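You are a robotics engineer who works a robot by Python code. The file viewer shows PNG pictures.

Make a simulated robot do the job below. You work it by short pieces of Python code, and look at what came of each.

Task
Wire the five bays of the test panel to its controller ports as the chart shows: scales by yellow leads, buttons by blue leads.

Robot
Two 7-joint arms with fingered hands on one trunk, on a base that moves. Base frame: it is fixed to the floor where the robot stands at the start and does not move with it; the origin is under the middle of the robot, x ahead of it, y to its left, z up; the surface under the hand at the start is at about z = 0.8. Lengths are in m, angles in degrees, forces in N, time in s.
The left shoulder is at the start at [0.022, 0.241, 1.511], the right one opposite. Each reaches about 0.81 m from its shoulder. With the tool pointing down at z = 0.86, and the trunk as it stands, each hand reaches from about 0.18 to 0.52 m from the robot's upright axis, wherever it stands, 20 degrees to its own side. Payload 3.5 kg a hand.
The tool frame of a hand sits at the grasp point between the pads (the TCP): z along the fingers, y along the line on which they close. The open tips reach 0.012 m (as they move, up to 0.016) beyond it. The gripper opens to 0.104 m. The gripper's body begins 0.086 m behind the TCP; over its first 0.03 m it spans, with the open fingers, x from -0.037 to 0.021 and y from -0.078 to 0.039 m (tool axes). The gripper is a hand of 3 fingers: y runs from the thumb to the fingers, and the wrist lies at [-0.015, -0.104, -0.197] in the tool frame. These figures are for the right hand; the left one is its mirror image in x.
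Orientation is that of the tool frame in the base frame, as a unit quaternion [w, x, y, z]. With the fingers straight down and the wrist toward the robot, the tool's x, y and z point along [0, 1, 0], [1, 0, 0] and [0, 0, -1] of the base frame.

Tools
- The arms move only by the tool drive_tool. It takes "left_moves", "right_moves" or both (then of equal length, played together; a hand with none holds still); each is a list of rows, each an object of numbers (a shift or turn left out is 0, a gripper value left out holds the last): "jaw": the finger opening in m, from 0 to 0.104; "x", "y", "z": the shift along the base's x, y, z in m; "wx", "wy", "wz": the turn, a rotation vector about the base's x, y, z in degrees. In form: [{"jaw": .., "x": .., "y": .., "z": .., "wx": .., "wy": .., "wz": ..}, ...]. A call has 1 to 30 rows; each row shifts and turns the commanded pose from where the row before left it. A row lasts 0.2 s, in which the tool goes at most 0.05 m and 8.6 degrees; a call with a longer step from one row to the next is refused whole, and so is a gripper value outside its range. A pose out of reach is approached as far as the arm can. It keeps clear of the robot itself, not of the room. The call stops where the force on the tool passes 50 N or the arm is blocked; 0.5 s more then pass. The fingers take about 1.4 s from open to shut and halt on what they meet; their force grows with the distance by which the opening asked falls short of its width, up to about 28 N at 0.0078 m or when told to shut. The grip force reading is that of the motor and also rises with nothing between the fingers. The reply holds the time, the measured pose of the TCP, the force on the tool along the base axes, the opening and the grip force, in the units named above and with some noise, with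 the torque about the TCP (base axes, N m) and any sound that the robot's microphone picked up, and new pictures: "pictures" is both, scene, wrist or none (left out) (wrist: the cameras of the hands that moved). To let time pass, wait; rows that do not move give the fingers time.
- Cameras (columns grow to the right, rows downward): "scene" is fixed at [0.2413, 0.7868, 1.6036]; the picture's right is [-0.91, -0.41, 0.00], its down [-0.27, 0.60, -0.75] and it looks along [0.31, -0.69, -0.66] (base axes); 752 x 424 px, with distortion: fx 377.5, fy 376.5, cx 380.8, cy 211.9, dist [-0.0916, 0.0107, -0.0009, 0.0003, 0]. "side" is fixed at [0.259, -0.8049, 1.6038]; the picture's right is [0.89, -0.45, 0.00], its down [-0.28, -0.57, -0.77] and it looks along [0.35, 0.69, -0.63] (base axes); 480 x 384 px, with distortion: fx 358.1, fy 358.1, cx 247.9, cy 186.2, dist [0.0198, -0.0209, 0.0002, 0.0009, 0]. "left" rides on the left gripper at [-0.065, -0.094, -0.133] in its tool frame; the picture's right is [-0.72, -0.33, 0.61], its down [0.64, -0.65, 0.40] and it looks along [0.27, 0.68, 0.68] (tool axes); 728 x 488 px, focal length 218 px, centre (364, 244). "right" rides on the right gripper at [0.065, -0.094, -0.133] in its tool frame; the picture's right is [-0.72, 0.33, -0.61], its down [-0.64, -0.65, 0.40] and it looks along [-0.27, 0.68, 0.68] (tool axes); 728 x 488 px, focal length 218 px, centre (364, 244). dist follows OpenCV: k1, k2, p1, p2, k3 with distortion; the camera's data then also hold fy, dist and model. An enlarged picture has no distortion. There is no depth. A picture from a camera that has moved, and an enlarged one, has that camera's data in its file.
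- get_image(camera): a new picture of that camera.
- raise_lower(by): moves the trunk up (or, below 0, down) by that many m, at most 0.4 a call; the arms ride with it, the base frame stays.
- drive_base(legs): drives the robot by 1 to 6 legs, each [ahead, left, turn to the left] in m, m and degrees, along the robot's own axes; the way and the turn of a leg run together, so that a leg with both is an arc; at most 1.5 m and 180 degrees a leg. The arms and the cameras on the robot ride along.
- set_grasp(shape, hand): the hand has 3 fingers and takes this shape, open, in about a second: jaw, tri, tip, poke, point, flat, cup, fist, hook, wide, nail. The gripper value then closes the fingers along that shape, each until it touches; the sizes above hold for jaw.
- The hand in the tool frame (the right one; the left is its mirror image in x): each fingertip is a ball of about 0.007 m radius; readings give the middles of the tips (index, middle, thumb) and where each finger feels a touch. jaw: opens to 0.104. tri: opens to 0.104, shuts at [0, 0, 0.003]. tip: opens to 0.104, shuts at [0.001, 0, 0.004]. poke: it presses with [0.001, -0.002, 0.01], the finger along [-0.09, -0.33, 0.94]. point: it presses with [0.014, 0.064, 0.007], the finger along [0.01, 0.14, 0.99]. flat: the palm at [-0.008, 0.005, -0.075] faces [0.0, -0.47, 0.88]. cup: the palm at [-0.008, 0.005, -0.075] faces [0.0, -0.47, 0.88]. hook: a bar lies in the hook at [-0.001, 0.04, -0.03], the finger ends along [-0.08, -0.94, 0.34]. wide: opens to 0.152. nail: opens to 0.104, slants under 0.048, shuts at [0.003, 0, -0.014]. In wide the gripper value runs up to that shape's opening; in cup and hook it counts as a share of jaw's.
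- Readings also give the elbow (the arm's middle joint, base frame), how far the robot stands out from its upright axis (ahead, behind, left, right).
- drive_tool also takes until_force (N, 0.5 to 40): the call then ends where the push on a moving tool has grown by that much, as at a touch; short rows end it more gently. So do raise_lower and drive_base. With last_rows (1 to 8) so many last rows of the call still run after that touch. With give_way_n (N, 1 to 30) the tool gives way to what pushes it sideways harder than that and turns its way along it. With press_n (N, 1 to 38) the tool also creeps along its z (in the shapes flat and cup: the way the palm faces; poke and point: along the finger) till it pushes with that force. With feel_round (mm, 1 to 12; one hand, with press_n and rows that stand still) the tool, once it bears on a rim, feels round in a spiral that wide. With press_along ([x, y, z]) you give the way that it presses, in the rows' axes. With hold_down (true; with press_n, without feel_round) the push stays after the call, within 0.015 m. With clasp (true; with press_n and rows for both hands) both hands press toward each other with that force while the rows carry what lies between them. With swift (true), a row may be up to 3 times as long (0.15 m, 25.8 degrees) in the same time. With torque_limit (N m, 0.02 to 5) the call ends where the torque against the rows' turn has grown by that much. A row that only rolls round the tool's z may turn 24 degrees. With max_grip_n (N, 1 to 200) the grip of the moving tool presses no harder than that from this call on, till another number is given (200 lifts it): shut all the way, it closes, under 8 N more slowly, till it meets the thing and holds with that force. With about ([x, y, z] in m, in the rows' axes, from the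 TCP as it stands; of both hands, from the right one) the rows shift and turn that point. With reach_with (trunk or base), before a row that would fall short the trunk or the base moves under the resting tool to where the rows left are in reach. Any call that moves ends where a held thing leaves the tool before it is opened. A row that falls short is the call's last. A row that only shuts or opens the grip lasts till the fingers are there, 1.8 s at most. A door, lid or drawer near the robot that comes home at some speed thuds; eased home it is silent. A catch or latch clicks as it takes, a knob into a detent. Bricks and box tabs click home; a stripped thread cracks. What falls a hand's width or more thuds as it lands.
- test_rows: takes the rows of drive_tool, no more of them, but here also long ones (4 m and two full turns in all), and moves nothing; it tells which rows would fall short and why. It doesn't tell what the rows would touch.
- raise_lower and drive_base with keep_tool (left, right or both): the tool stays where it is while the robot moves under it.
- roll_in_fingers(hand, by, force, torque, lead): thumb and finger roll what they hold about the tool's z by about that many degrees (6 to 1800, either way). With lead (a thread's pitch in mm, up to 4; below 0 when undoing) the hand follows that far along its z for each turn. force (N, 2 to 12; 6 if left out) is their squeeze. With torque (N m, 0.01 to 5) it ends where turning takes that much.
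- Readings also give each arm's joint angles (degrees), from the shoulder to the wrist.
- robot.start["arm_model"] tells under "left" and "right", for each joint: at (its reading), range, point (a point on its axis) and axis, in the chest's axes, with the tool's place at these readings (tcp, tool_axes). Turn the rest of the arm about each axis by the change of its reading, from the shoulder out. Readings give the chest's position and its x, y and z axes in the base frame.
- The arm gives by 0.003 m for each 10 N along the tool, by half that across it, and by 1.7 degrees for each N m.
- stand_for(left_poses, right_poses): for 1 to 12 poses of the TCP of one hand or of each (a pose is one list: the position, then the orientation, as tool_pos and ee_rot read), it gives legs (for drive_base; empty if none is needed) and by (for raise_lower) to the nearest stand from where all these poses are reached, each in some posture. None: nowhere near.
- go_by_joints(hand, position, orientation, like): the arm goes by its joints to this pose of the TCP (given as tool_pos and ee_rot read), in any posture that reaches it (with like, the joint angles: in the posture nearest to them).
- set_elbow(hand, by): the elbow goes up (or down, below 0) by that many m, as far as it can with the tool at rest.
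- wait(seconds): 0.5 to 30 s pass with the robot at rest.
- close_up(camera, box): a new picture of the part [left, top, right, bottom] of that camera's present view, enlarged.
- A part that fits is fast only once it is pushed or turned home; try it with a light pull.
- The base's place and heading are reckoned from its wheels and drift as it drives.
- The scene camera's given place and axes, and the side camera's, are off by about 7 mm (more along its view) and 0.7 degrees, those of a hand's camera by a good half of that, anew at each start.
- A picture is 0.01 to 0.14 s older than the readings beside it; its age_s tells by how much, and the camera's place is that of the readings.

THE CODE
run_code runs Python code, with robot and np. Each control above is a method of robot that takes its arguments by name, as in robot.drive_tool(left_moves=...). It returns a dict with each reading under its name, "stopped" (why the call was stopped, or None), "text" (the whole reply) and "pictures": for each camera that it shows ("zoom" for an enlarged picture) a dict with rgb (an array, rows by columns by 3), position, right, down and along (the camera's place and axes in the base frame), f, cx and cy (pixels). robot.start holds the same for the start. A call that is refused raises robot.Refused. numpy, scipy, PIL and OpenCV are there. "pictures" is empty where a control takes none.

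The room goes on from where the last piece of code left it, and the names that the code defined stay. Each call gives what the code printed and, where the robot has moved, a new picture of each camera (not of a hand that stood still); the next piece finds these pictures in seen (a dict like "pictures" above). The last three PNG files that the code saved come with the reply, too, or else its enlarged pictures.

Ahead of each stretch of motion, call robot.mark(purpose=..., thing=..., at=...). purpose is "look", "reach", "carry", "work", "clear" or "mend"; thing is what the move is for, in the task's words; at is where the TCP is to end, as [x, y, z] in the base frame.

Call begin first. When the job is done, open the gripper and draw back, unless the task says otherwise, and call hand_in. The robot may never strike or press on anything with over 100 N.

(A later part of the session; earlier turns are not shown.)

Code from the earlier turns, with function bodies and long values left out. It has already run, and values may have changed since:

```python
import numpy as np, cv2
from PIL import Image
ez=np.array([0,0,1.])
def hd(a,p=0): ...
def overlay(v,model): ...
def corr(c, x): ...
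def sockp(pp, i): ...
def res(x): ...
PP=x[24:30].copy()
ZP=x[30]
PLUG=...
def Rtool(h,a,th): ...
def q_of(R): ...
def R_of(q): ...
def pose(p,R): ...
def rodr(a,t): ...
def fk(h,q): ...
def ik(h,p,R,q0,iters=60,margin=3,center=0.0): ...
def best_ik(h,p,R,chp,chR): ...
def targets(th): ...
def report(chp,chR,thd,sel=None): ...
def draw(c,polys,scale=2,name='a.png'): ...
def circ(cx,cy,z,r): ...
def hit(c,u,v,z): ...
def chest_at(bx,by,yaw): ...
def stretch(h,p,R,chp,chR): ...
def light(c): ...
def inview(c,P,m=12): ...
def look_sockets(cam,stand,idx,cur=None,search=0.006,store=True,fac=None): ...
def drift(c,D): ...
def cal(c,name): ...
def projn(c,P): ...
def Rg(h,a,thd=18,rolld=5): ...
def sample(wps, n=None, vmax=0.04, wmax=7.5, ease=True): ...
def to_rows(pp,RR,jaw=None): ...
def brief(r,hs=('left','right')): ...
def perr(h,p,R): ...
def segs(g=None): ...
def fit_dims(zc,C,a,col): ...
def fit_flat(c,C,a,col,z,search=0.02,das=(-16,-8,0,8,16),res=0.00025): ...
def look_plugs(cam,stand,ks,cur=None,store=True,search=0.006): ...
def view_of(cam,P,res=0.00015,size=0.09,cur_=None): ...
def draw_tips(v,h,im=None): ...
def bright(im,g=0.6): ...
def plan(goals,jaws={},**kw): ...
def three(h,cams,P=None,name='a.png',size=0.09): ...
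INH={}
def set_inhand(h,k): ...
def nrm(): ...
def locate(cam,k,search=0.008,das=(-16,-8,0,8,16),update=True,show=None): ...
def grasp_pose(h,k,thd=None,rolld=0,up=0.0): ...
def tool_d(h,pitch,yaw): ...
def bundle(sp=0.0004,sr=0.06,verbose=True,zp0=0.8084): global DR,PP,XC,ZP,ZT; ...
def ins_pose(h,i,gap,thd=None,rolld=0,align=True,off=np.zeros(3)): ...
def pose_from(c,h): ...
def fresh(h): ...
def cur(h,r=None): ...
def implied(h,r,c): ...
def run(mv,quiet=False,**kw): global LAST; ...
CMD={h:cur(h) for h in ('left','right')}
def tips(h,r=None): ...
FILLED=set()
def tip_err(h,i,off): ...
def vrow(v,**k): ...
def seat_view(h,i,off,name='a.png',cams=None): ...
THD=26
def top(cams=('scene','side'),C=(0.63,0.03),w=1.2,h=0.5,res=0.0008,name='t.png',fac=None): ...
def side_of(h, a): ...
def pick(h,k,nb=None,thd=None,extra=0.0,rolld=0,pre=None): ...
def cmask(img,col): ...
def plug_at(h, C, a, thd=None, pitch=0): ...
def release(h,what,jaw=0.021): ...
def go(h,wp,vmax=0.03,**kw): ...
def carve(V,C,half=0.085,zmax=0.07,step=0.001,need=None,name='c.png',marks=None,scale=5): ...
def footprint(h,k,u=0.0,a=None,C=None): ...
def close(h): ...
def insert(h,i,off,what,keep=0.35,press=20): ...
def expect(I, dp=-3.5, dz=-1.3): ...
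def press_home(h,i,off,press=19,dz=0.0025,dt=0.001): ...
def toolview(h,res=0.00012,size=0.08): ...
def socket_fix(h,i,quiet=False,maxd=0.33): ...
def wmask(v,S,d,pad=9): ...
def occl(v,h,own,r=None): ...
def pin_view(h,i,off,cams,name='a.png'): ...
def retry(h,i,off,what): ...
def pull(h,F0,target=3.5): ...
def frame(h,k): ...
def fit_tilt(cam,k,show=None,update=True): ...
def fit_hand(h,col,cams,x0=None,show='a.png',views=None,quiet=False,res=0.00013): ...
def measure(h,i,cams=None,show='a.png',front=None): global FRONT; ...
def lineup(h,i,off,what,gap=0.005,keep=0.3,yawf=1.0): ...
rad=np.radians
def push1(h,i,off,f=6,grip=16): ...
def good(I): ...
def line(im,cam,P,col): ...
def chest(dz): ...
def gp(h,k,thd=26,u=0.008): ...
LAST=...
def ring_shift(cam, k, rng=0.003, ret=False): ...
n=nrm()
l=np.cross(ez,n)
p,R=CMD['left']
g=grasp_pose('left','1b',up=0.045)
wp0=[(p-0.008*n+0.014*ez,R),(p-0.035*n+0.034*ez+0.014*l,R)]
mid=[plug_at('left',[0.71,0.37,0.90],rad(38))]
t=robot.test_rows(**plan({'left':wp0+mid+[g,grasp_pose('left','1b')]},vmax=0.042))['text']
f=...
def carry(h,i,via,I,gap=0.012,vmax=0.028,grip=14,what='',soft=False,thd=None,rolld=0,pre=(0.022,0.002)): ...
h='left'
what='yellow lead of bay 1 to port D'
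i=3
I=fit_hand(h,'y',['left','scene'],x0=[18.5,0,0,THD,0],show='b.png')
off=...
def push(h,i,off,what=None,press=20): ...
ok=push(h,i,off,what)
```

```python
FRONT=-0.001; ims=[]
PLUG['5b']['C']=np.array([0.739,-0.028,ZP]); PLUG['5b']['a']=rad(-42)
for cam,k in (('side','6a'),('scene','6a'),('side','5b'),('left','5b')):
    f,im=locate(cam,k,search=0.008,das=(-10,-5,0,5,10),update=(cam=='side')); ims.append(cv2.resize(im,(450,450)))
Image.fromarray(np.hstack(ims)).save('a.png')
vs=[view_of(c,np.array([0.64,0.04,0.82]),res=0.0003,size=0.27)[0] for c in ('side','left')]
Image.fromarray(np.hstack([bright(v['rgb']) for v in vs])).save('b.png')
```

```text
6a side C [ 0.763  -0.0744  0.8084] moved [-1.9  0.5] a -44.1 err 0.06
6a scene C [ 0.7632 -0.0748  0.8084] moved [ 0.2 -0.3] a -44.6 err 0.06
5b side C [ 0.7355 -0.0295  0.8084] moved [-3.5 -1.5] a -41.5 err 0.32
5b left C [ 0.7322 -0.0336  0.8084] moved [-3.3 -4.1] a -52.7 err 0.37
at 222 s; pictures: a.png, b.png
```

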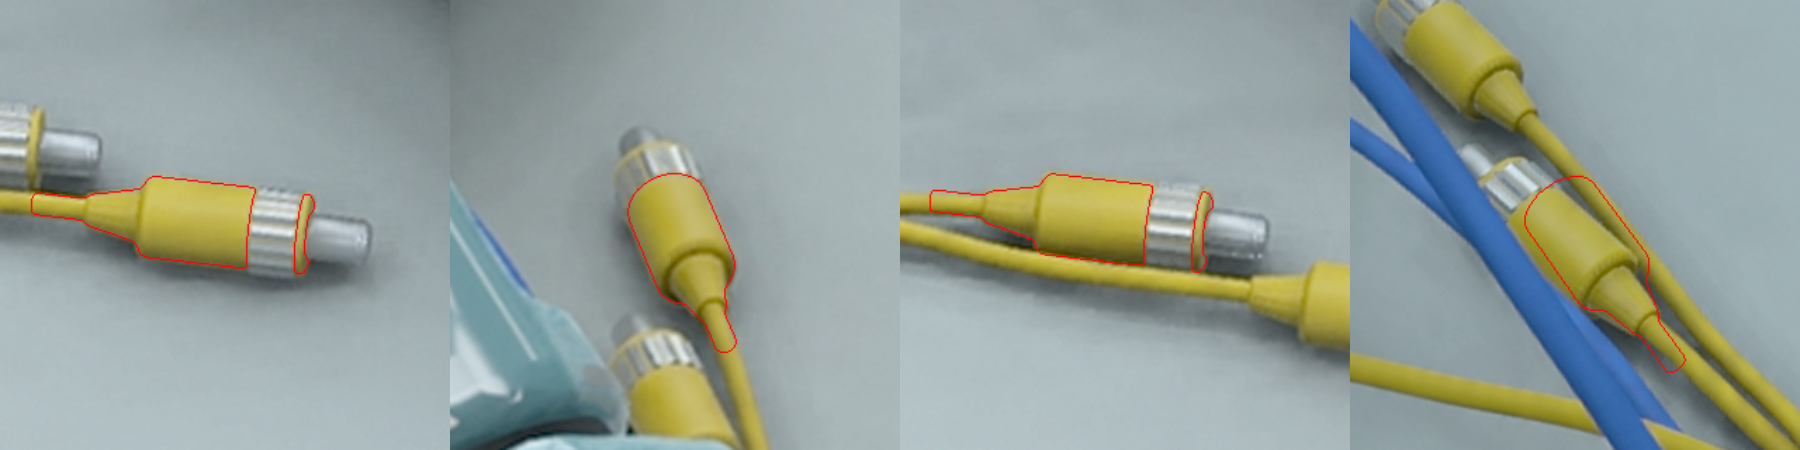

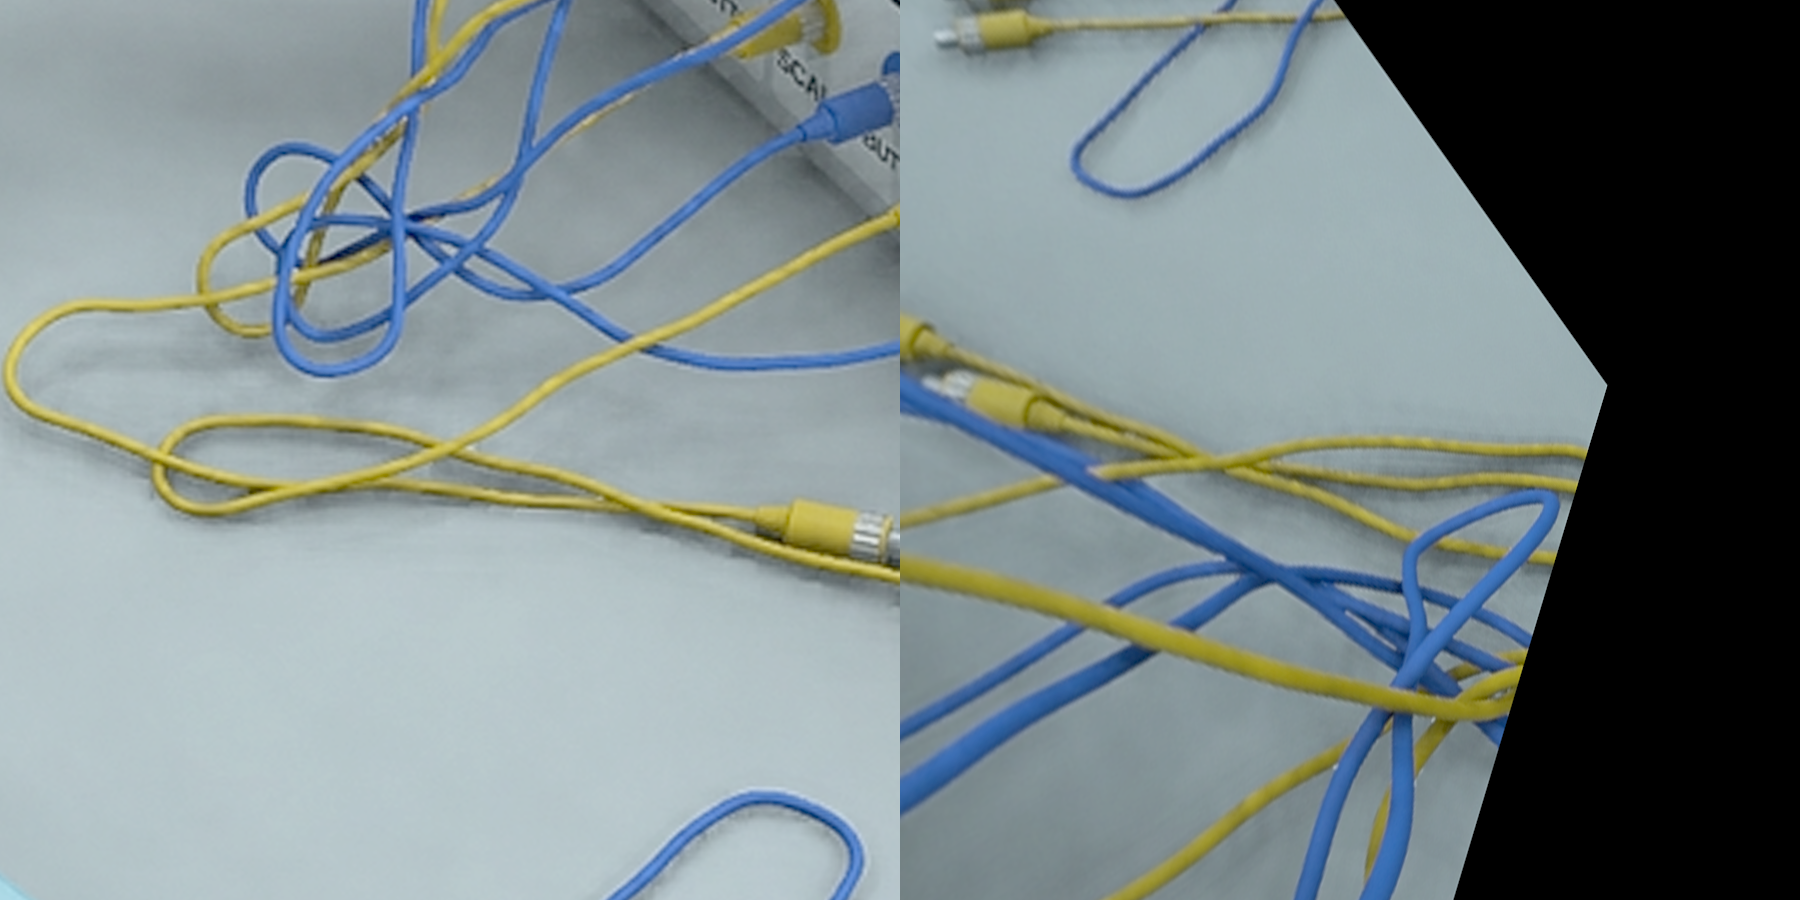

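```python
n=nrm(); l=np.cross(ez,n); p,R=CMD['left']
wl=[(p-0.005*n+0.016*ez,R),(p-0.03*n+0.05*ez,R),plug_at('left',[0.70,0.14,1.03],rad(-12))]
g=grasp_pose('right','6a',up=0.045)
wr=[plug_at('right',[0.755,-0.33,0.885],rad(6)),plug_at('right',[0.745,-0.15,0.89],rad(-30)),g]
mv=plan({'left':wl,'right':wr},jaws={'left':0.022},vmax=0.036)
for k_,row in enumerate(mv['left_moves']):
    if k_<3: row.pop('jaw',None)
    else: row['jaw']=0.022
t=robot.test_rows(**mv)['text']; print(t,len(mv['left_moves']))
if t.count('every row is in reach')>=1 and 'short' not in t:
    release('left',what,0.0175)
    robot.mark(purpose='reach',thing='free plug of the yellow lead of bay 3',at=grasp_pose('right','6a')[0].tolist())
    r=run(mv)
    FRONT=-0.001
    f,im=locate('right','6a',search=0.005,das=(-6,0,6),show='a.png')
```

```text
every row is in reach
left fingertips at the last pose, as now bent (base frame): [[0.698, 0.131, 1.031], [0.69, 0.144, 1.077], [0.704, 0.153, 1.033]]
right fingertips at the last pose, as now bent (base frame): [[0.771, -0.057, 0.853], [0.753, -0.07, 0.889], [0.746, -0.084, 0.854]] 11
left at [0.7074 0.1391 1.0193] miss [-0.4  0.9 -0.6] [ 0.05 -0.08  0.02] F [-0.2, 1.5, 0.0] w 0.022 gf 0.1 touch None elbow z 1.0186 q [63, 30, -23, 101, 83, -97, -66]
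right at [ 0.7633 -0.077   0.8388] miss [-2.6 -0.3 -1.7] [-0.17 -0.09 -0.09] F [0.2, -0.7, 0.7] w 0.0216 gf 0.1 touch None elbow z 0.9726 q [58, 20, -63, 100, 16, -78, 15]
6a right C [ 0.7624 -0.0746  0.8084] moved [-0.6 -0.2] a -44.2 err 0.05
at 226 s; pictures: scene, right, left, side, a.png
```

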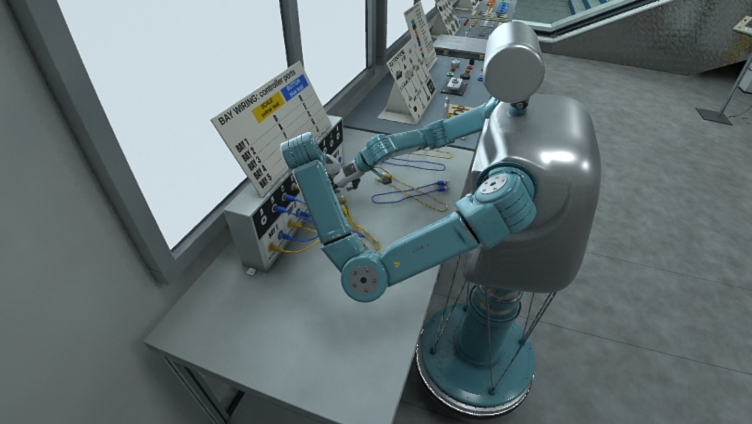

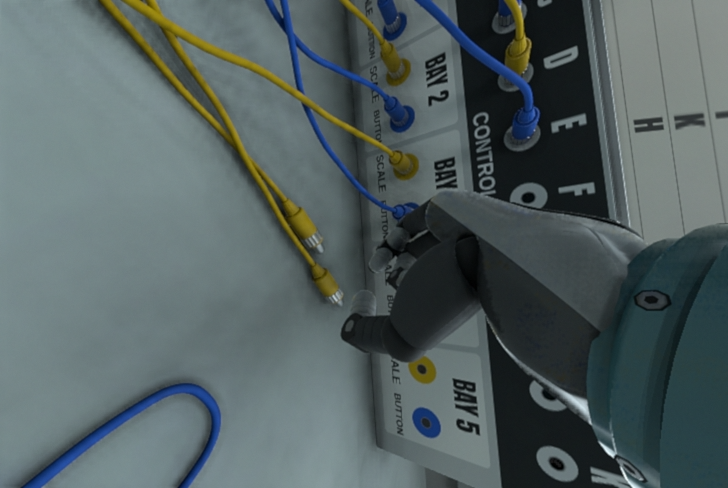

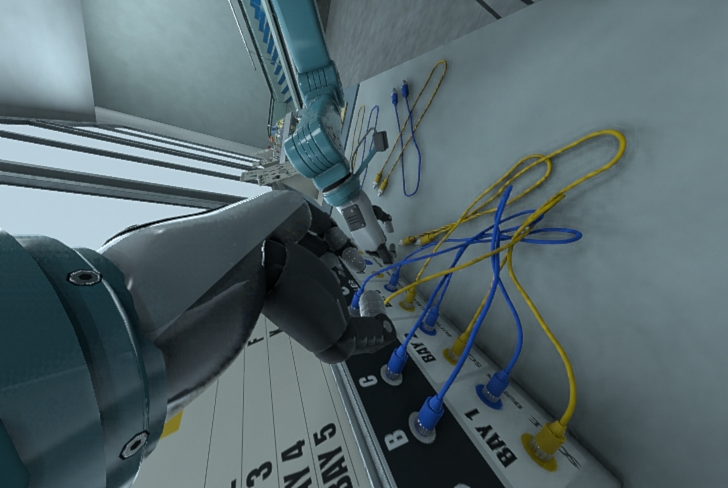

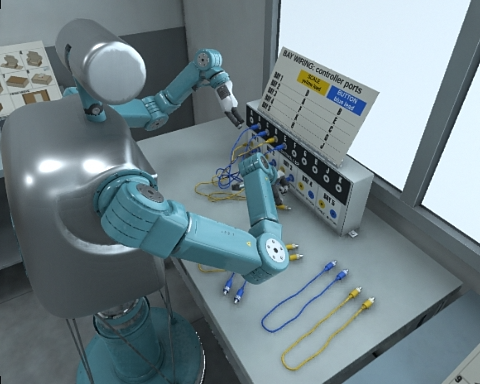

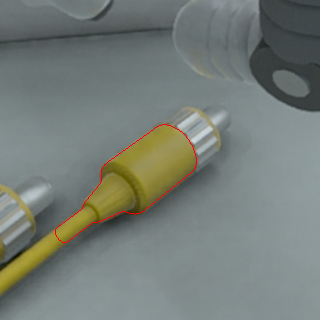

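```python
h='right'; what='yellow lead of bay 3 to port F'; i=5
ok=pick(h,'6a'); print(ok)
I=fit_hand(h,'y',['right','side'],x0=[18.5,0,0,THD,0],show='b.png')
if ok and good(I):
    via=[plug_at(h,[0.750,-0.074,0.86],rad(-38)),plug_at(h,[0.738,-0.052,0.935],rad(-14))]
    r=carry(h,i,via,expect(I,dp=-4),what=what,grip=14,vmax=0.024)
    if r: off=measure(h,i,['right','left'])
```

```text
right at [ 0.767  -0.0763  0.7997] miss [1.7 0.5 2.1] [-0.12 -0.03  0.02] F [-0.8, 0.1, 0.7] w 0.0216 gf 0.1 touch None elbow z 0.9571 q [55, 19, -64, 95, 13, -72, 16]
right at [ 0.7664 -0.0764  0.7946] miss [-0.6 -0.1 -5. ] [ 0.13  0.   -0.05] F [-0.3, -0.58, 1.59] w 0.0104 gf 6.2 touch [[0.0042, 0.0072, -0.0113], None, [0.0034, -0.0071, -0.014]] elbow z 0.9563 q [54, 19, -64, 95, 13, -71, 16]
tips over table [4.  6.3]
True
in hand right ['right', 'side'] [17.8, 0.6, 0.4, 24.9, -1.5, 1.1, -2.1] err [0.131, 0.476] tip [-25.1  -1.   -3.2]
right at [ 0.7983 -0.009   0.95  ] miss [0.3 0.8 0.5] [0.29 0.11 0.16] F [-0.9, -0.2, 0.1] w 0.0088 gf 13.2 touch [[0.0026, 0.0055, -0.0096], None, [0.0017, -0.0078, -0.011]] elbow z 1.061 q [77, 15, -56, 76, 73, -69, -48]
in hand right ['right', 'left'] [18.3, 0.6, -0.8, 16.3, -4.3, -4.9, -1.0] err [0.148, 0.665] tip [-26.6  -2.2  -6. ]
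rings [('G', 48), ('H', 17), ('b2', 30), ('y3', 36), ('b3', 36), ('y4', 48), ('b4', 48)] -> socket offset [-0.66 -0.39  2.08] median 0.08
{'gap': 11.0, 'left': -0.2, 'up': 2.2, 'yaw': -2.7, 'pitch': 4.4}
at 232 s; pictures: scene, right, side, b.png, a.png
```

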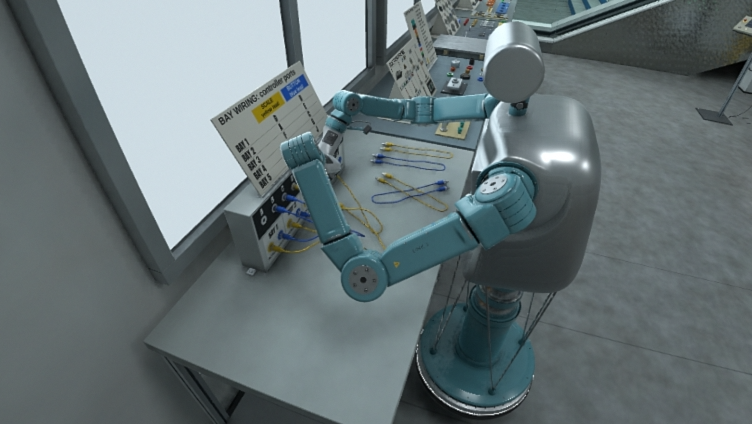

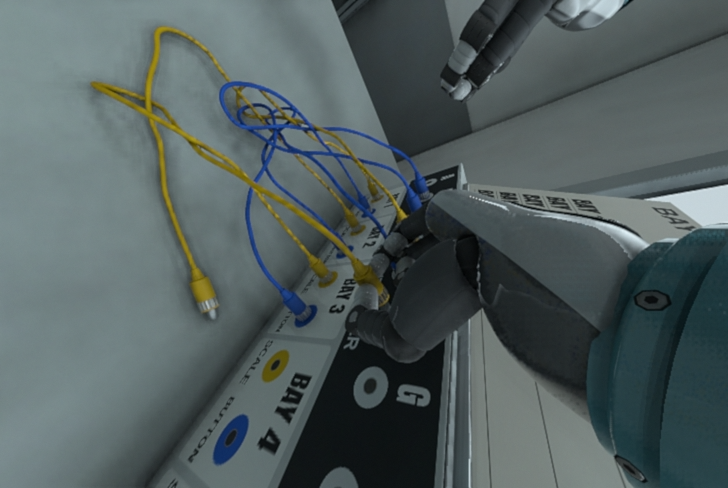

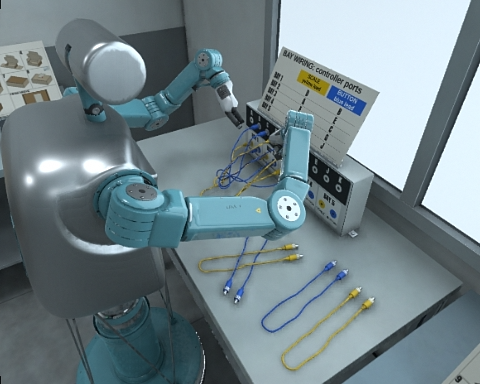

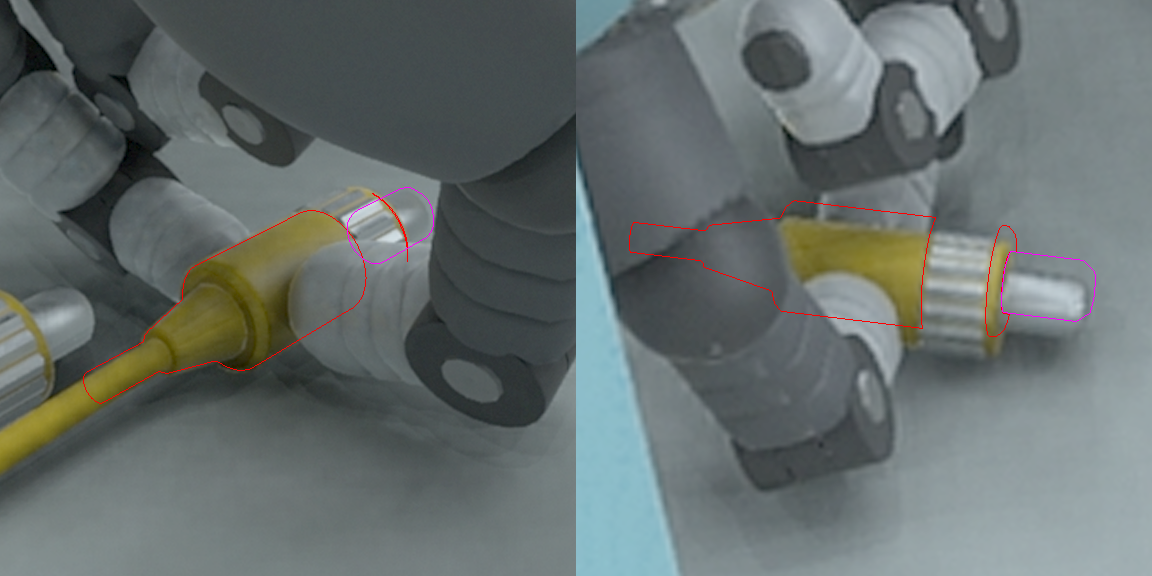

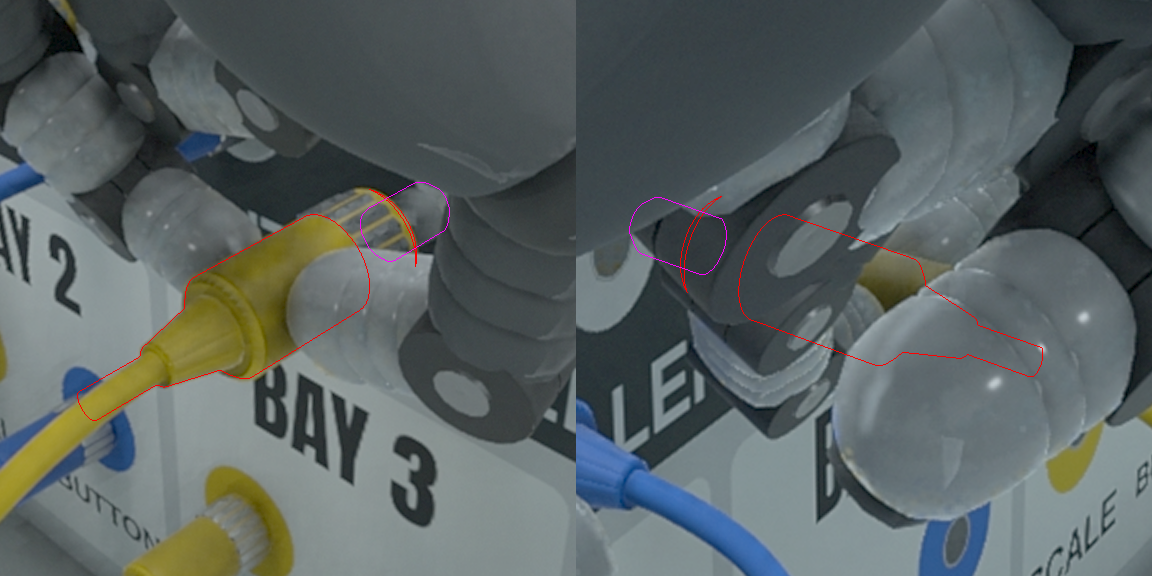

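```python
off=measure(h,i,['right','scene'])
off1=measure(h,i,['right'],show='b.png')
v=view_of('right',np.array([0.65,0.04,0.84]),res=0.00025,size=0.25)[0]; Image.fromarray(bright(v['rgb'])).save('c.png')
```

```text
in hand right ['right', 'scene'] [18.4, 0.7, -0.8, 16.1, -4.5, -4.9, -1.4] err [0.15, 0.724] tip [-26.7  -2.2  -6. ]
rings [('G', 48), ('H', 17), ('b2', 30), ('y3', 37), ('b3', 37), ('y4', 48), ('b4', 48)] -> socket offset [-0.66 -0.39  2.07] median 0.08
{'gap': 10.9, 'left': -0.2, 'up': 2.2, 'yaw': -2.9, 'pitch': 4.7}
in hand right ['right'] [17.8, 0.1, -0.4, 17.2, -3.4] err [0.148] tip [-26.2  -2.2  -6. ]
rings [('G', 48), ('H', 17), ('b2', 30), ('y3', 37), ('b3', 37), ('y4', 48), ('b4', 48)] -> socket offset [-0.66 -0.39  2.07] median 0.08
{'gap': 11.4, 'left': -0.2, 'up': 2.1, 'yaw': -1.8, 'pitch': 3.6}
at 232 s; pictures: a.png, b.png, c.png
```

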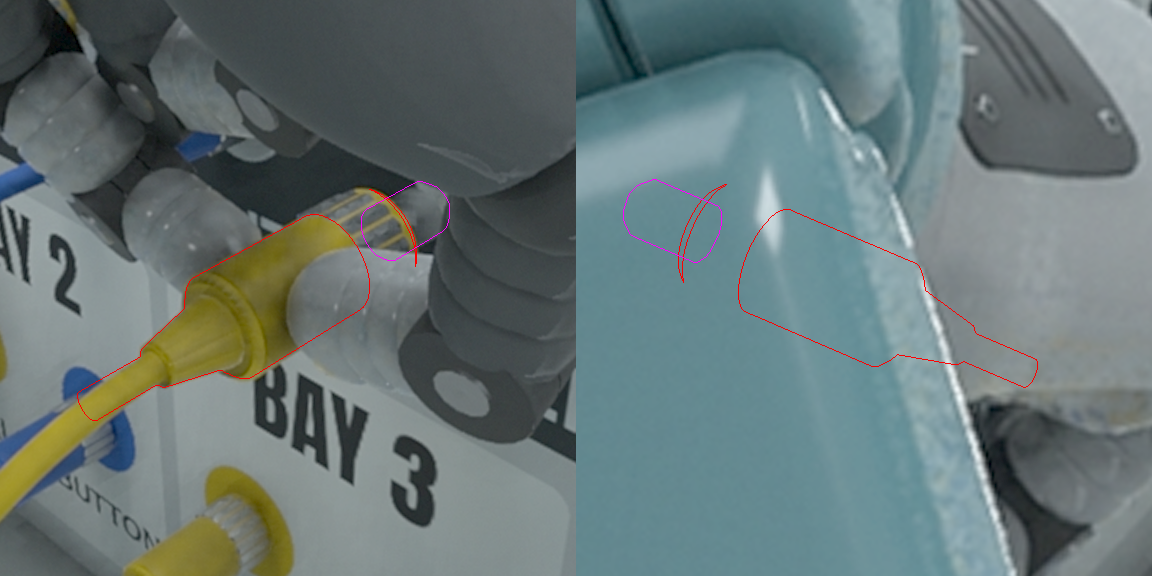

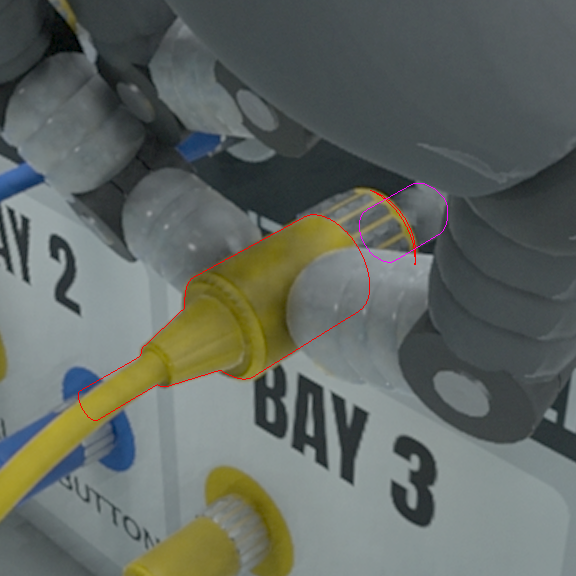

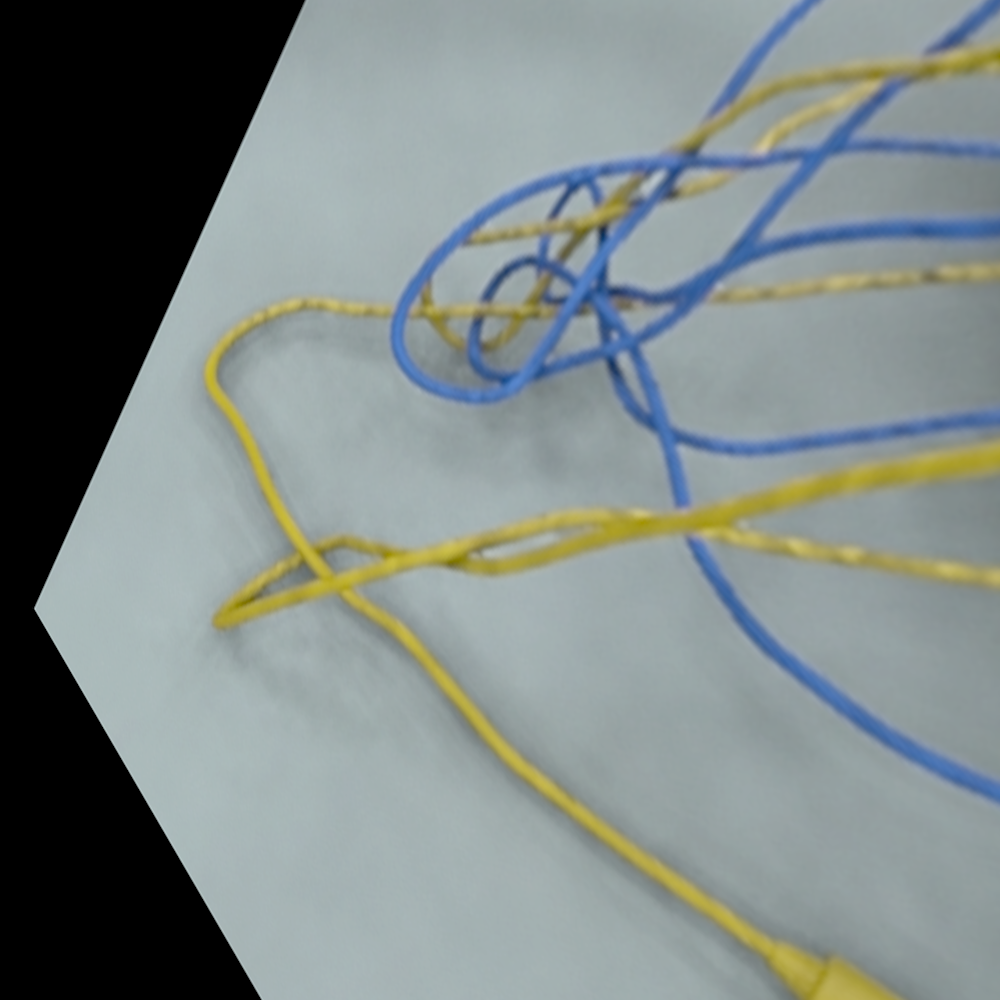

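```python
lineup(h,i,off1,what)
off=measure(h,i,['right'])
e=tip_err(h,i,off)
if abs(e['left'])<2.5 and abs(e['up'])<2.5 and abs(e['yaw'])<4 and abs(e['pitch'])<4.5:
    ok=push(h,i,off); print(ok,FILLED)
    seat_view(h,i,off,name='b.png',cams=['right','left'])
```

```text
in hand right ['right'] [17.8, 0.1, -0.1, 12.5, -3.5] err [0.159] tip [-26.8  -3.1  -8.6]
rings [('G', 48), ('H', 18), ('b2', 30), ('y3', 37), ('b3', 36), ('y4', 48), ('b4', 48)] -> socket offset [ 1.05 -0.4   0.1 ] median 0.07
{'gap': 4.8, 'left': -1.5, 'up': 1.5, 'yaw': -0.1, 'pitch': 5.8}
at 233 s; pictures: scene, right, side, a.png
```

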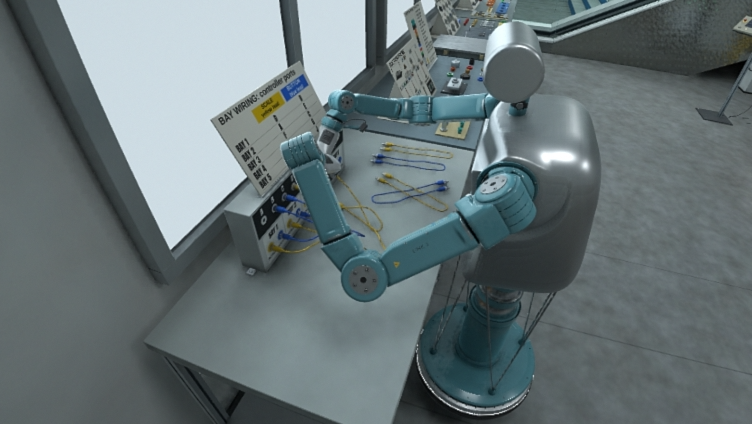

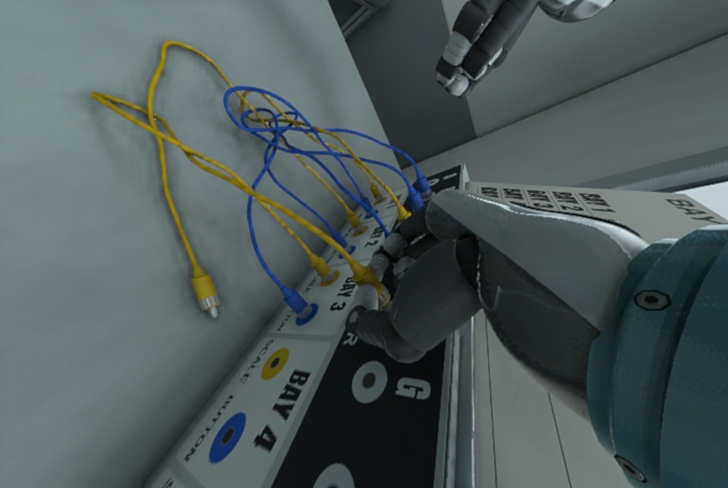

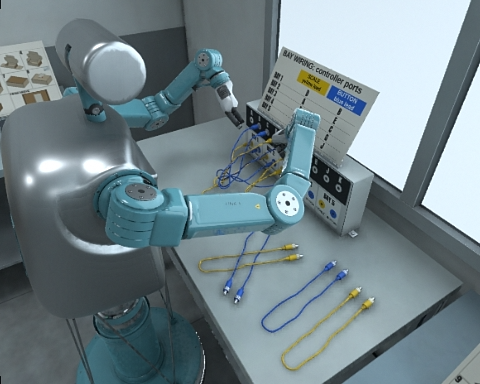

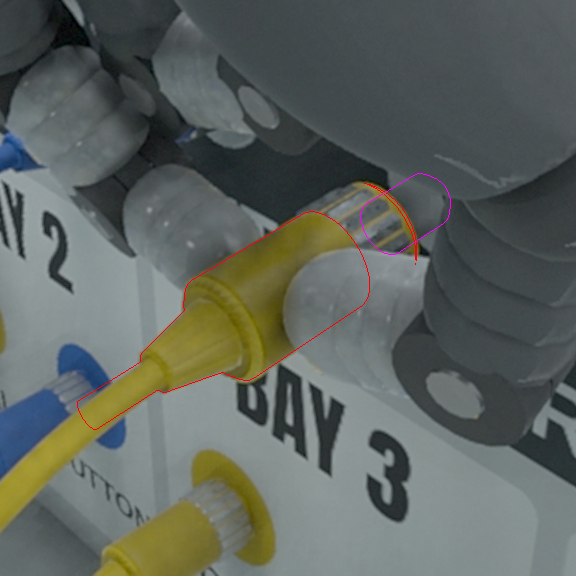

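```python
def dzfor(e): return float(np.clip(1.2-e['up']+0.45*e['pitch'],-0.5,4))*0.001
def push(h,i,off,what=None,press=20):
    if what: robot.mark(purpose='work',thing=what,at=(cur(h)[0]+(tip_err(h,i,off)['gap']*0.001+0.011)*nrm()).tolist())
    if not push1(h,i,off): print('NOT IN THE HOLE'); return False
    return press_home(h,i,off,press=press,dz=dzfor(tip_err(h,i,off)),dt=0.0003)
print(push1(h,i,off))
seat_view(h,i,off,name='b.png',cams=['right','left'])
```

```text
right at [ 0.8151 -0.0063  0.946 ] miss [-7.6  0.4  1.7] [-0.05 -0.16 -0.04] F [-1.5, -0.2, -0.3] w 0.0076 gf 15.9 touch [[0.0025, 0.0052, -0.0117], None, [0.0026, -0.0086, -0.0114]] elbow z 1.0684 q [79, 11, -55, 65, 77, -70, -56]
  > stopped in row 9 (right hand): the force on the tool changed by as much as was asked; the commanded pose now lies on the row's line, as far along as the tool got
{'gap': -4.4, 'left': 1.0, 'up': 1.8, 'yaw': -0.1, 'pitch': 5.9}
True
at 235 s; pictures: scene, right, side, b.png
```

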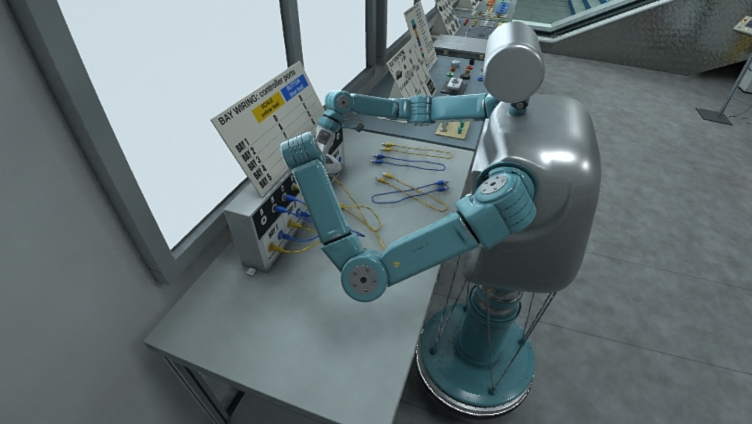

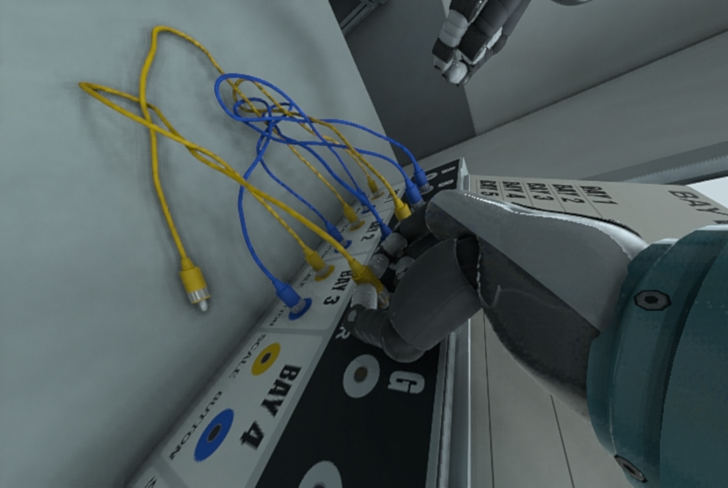

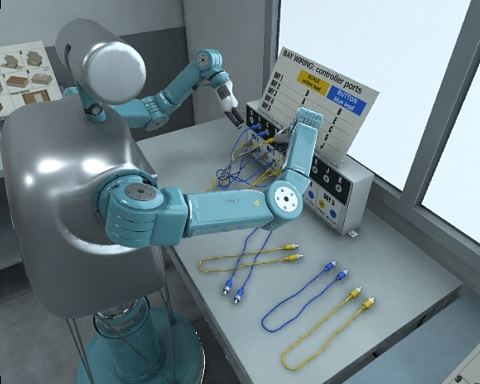

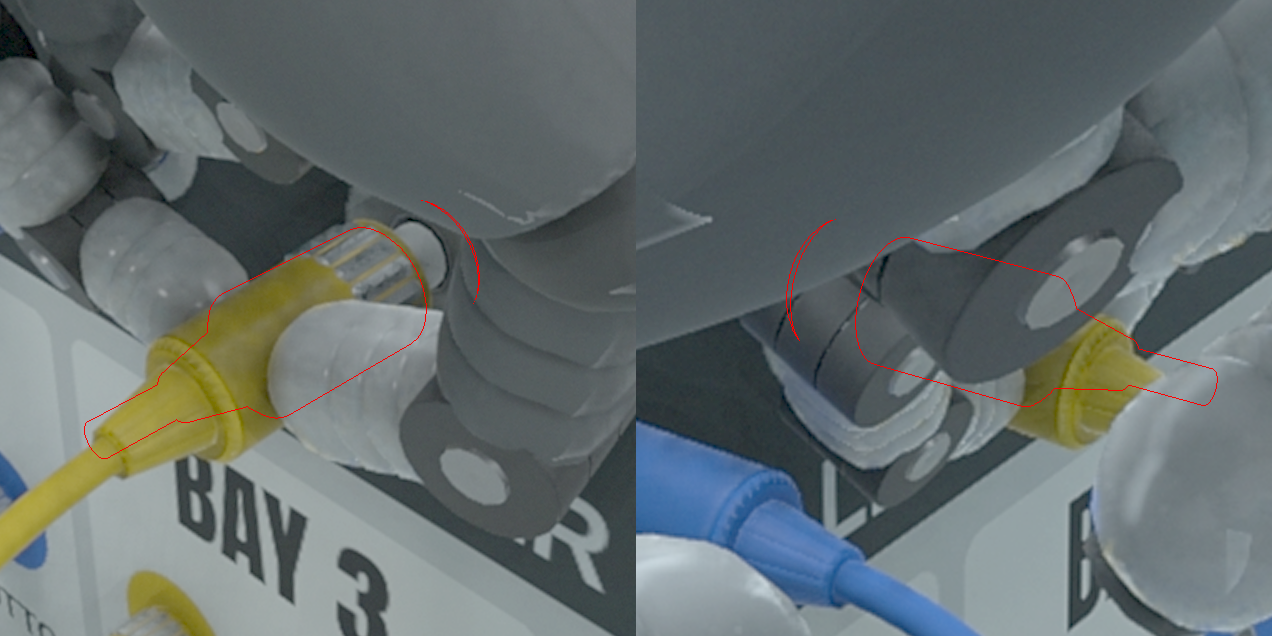

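```python
ok=press_home(h,i,off,press=20,dz=0.0026,dt=0.0005); print(ok,FILLED)
seat_view(h,i,off,name='b.png',cams=['right','left'])
FRONT=-0.001
f,im=locate('right','5b',search=0.015,das=(-16,-8,0,8,16),show='a.png')
```

```text
right at [ 0.8247 -0.0048  0.9478] miss [ 9.5  2.1 -0.8] [-0.15  0.71  0.11] F [-11.84, -0.65, -2.26] w 0.0075 gf 24.2 touch [[0.0018, 0.005, -0.0108], None, [0.0039, -0.0091, -0.0125]] elbow z 1.0795 q [81, 9, -54, 60, 78, -71, -59]
  > heard: snap
[-15.2, -1.3, -1.7] [-0.01, -0.14, -0.02] {'gap': np.float64(-14.3), 'left': np.float64(1.8), 'up': np.float64(3.3), 'yaw': np.float64(-0.0), 'pitch': np.float64(5.2)}
pull 3.3 w 0.0072
True {1, 2, 3, 4, 5, 10, 11, 12, 13, 14, 15}
5b right C [ 0.7526 -0.041   0.8084] moved [ 17.1 -11.5] a -18.7 err 0.47
at 238 s; pictures: scene, right, side, b.png, a.png
```

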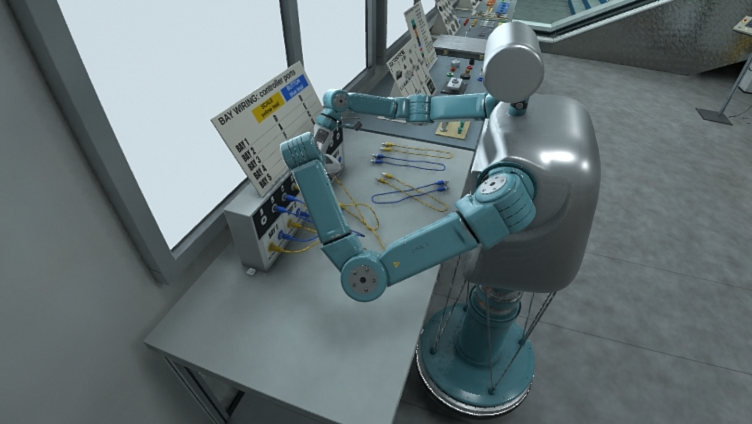

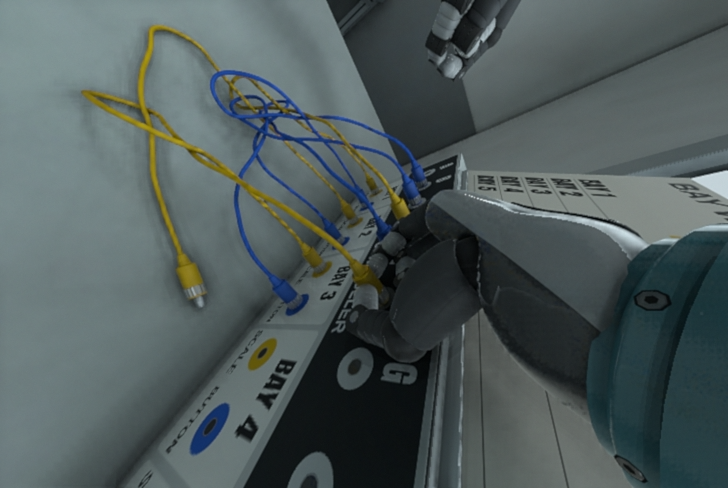

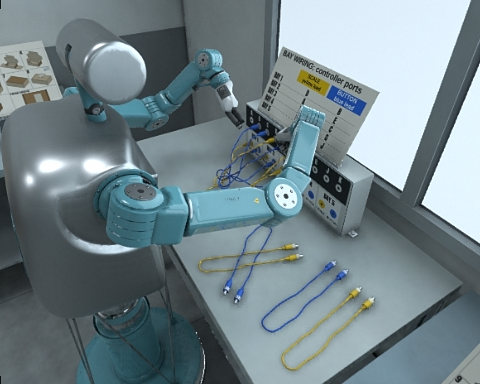

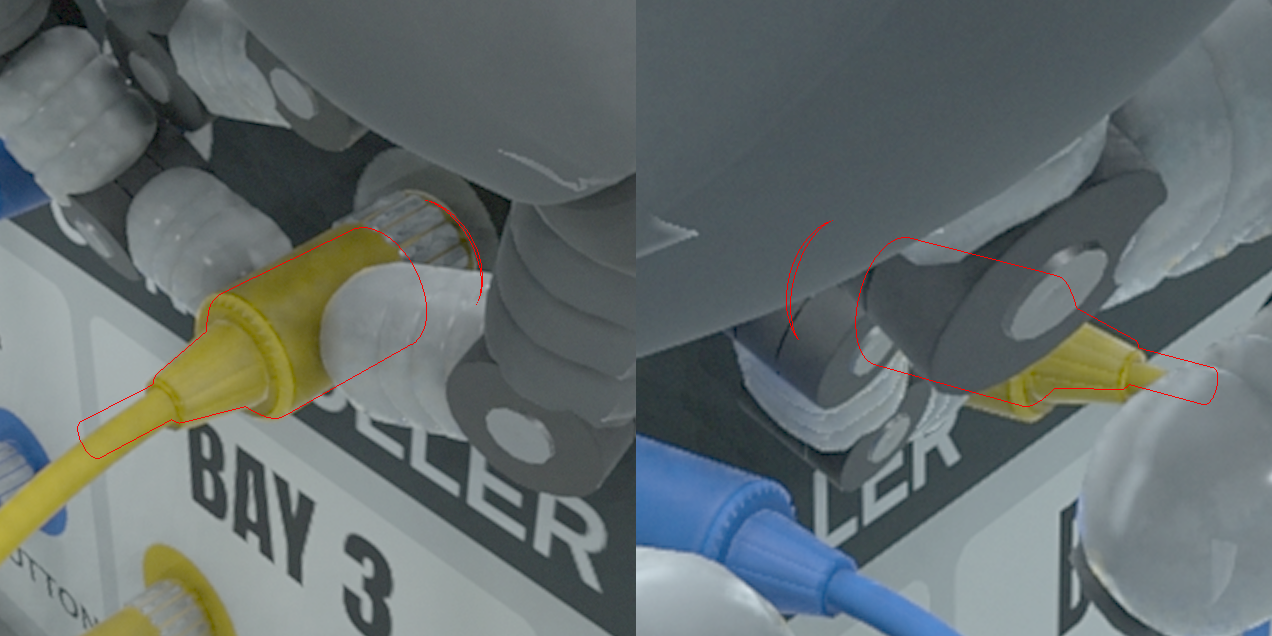

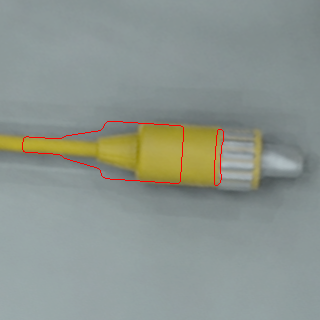

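```python
FRONT=-0.001
PLUG['5b']['C']=np.array([0.760,-0.046,ZP]); PLUG['5b']['a']=rad(-25)
f,im=locate('right','5b',search=0.012,das=(-16,-8,0,8,16)); ims=[cv2.resize(im,(450,450))]
f,im=locate('right','5b',search=0.004,das=(-4,0,4)); ims.append(cv2.resize(im,(450,450)))
f,im=locate('left','5b',search=0.004,das=(-4,0,4),update=False); ims.append(cv2.resize(im,(450,450)))
Image.fromarray(np.hstack(ims)).save('a.png')
Cc=np.array([0.68,0.02,0.86])
vs=[view_of(c,Cc,res=0.0004,size=0.34)[0] for c in ('right','left','scene')]
Image.fromarray(np.hstack([cv2.resize(bright(v['rgb']),(660,660)) for v in vs])).save('b.png')
cp=np.array(LAST['chest position']); cR=np.array(LAST['chest axes']).T
for thd in (20,30,40):
    for ro in (0,8):
        p_,R_=plug_at('right',sockp(PP,0)-0.018*nrm(),PP[3],thd=thd); q,e=best_ik('right',p_,R_,cp,cR); print(thd,round(stretch('right',p_,R_,cp,cR),3),round(e*1000,1),np.round(q))
        break
```

```text
5b right C [ 0.7612 -0.0439  0.8084] moved [1.2 2.1] a -18.2 err 0.06
5b right C [ 0.7612 -0.0439  0.8084] moved [0. 0.] a -18.2 err 0.06
5b left C [ 0.7586 -0.0426  0.8084] moved [-2.6  1.3] a -18.4 err 0.36
20 0.632 61.0 [ 98. -20. -95.  32.  99. -39. -43.]
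30 0.609 60.4 [ 100.  -20. -105.   39.   96.  -32.  -36.]
40 0.59 47.3 [ 90. -20. -84.  39.  61. -38. -33.]
at 238 s; pictures: a.png, b.png
```

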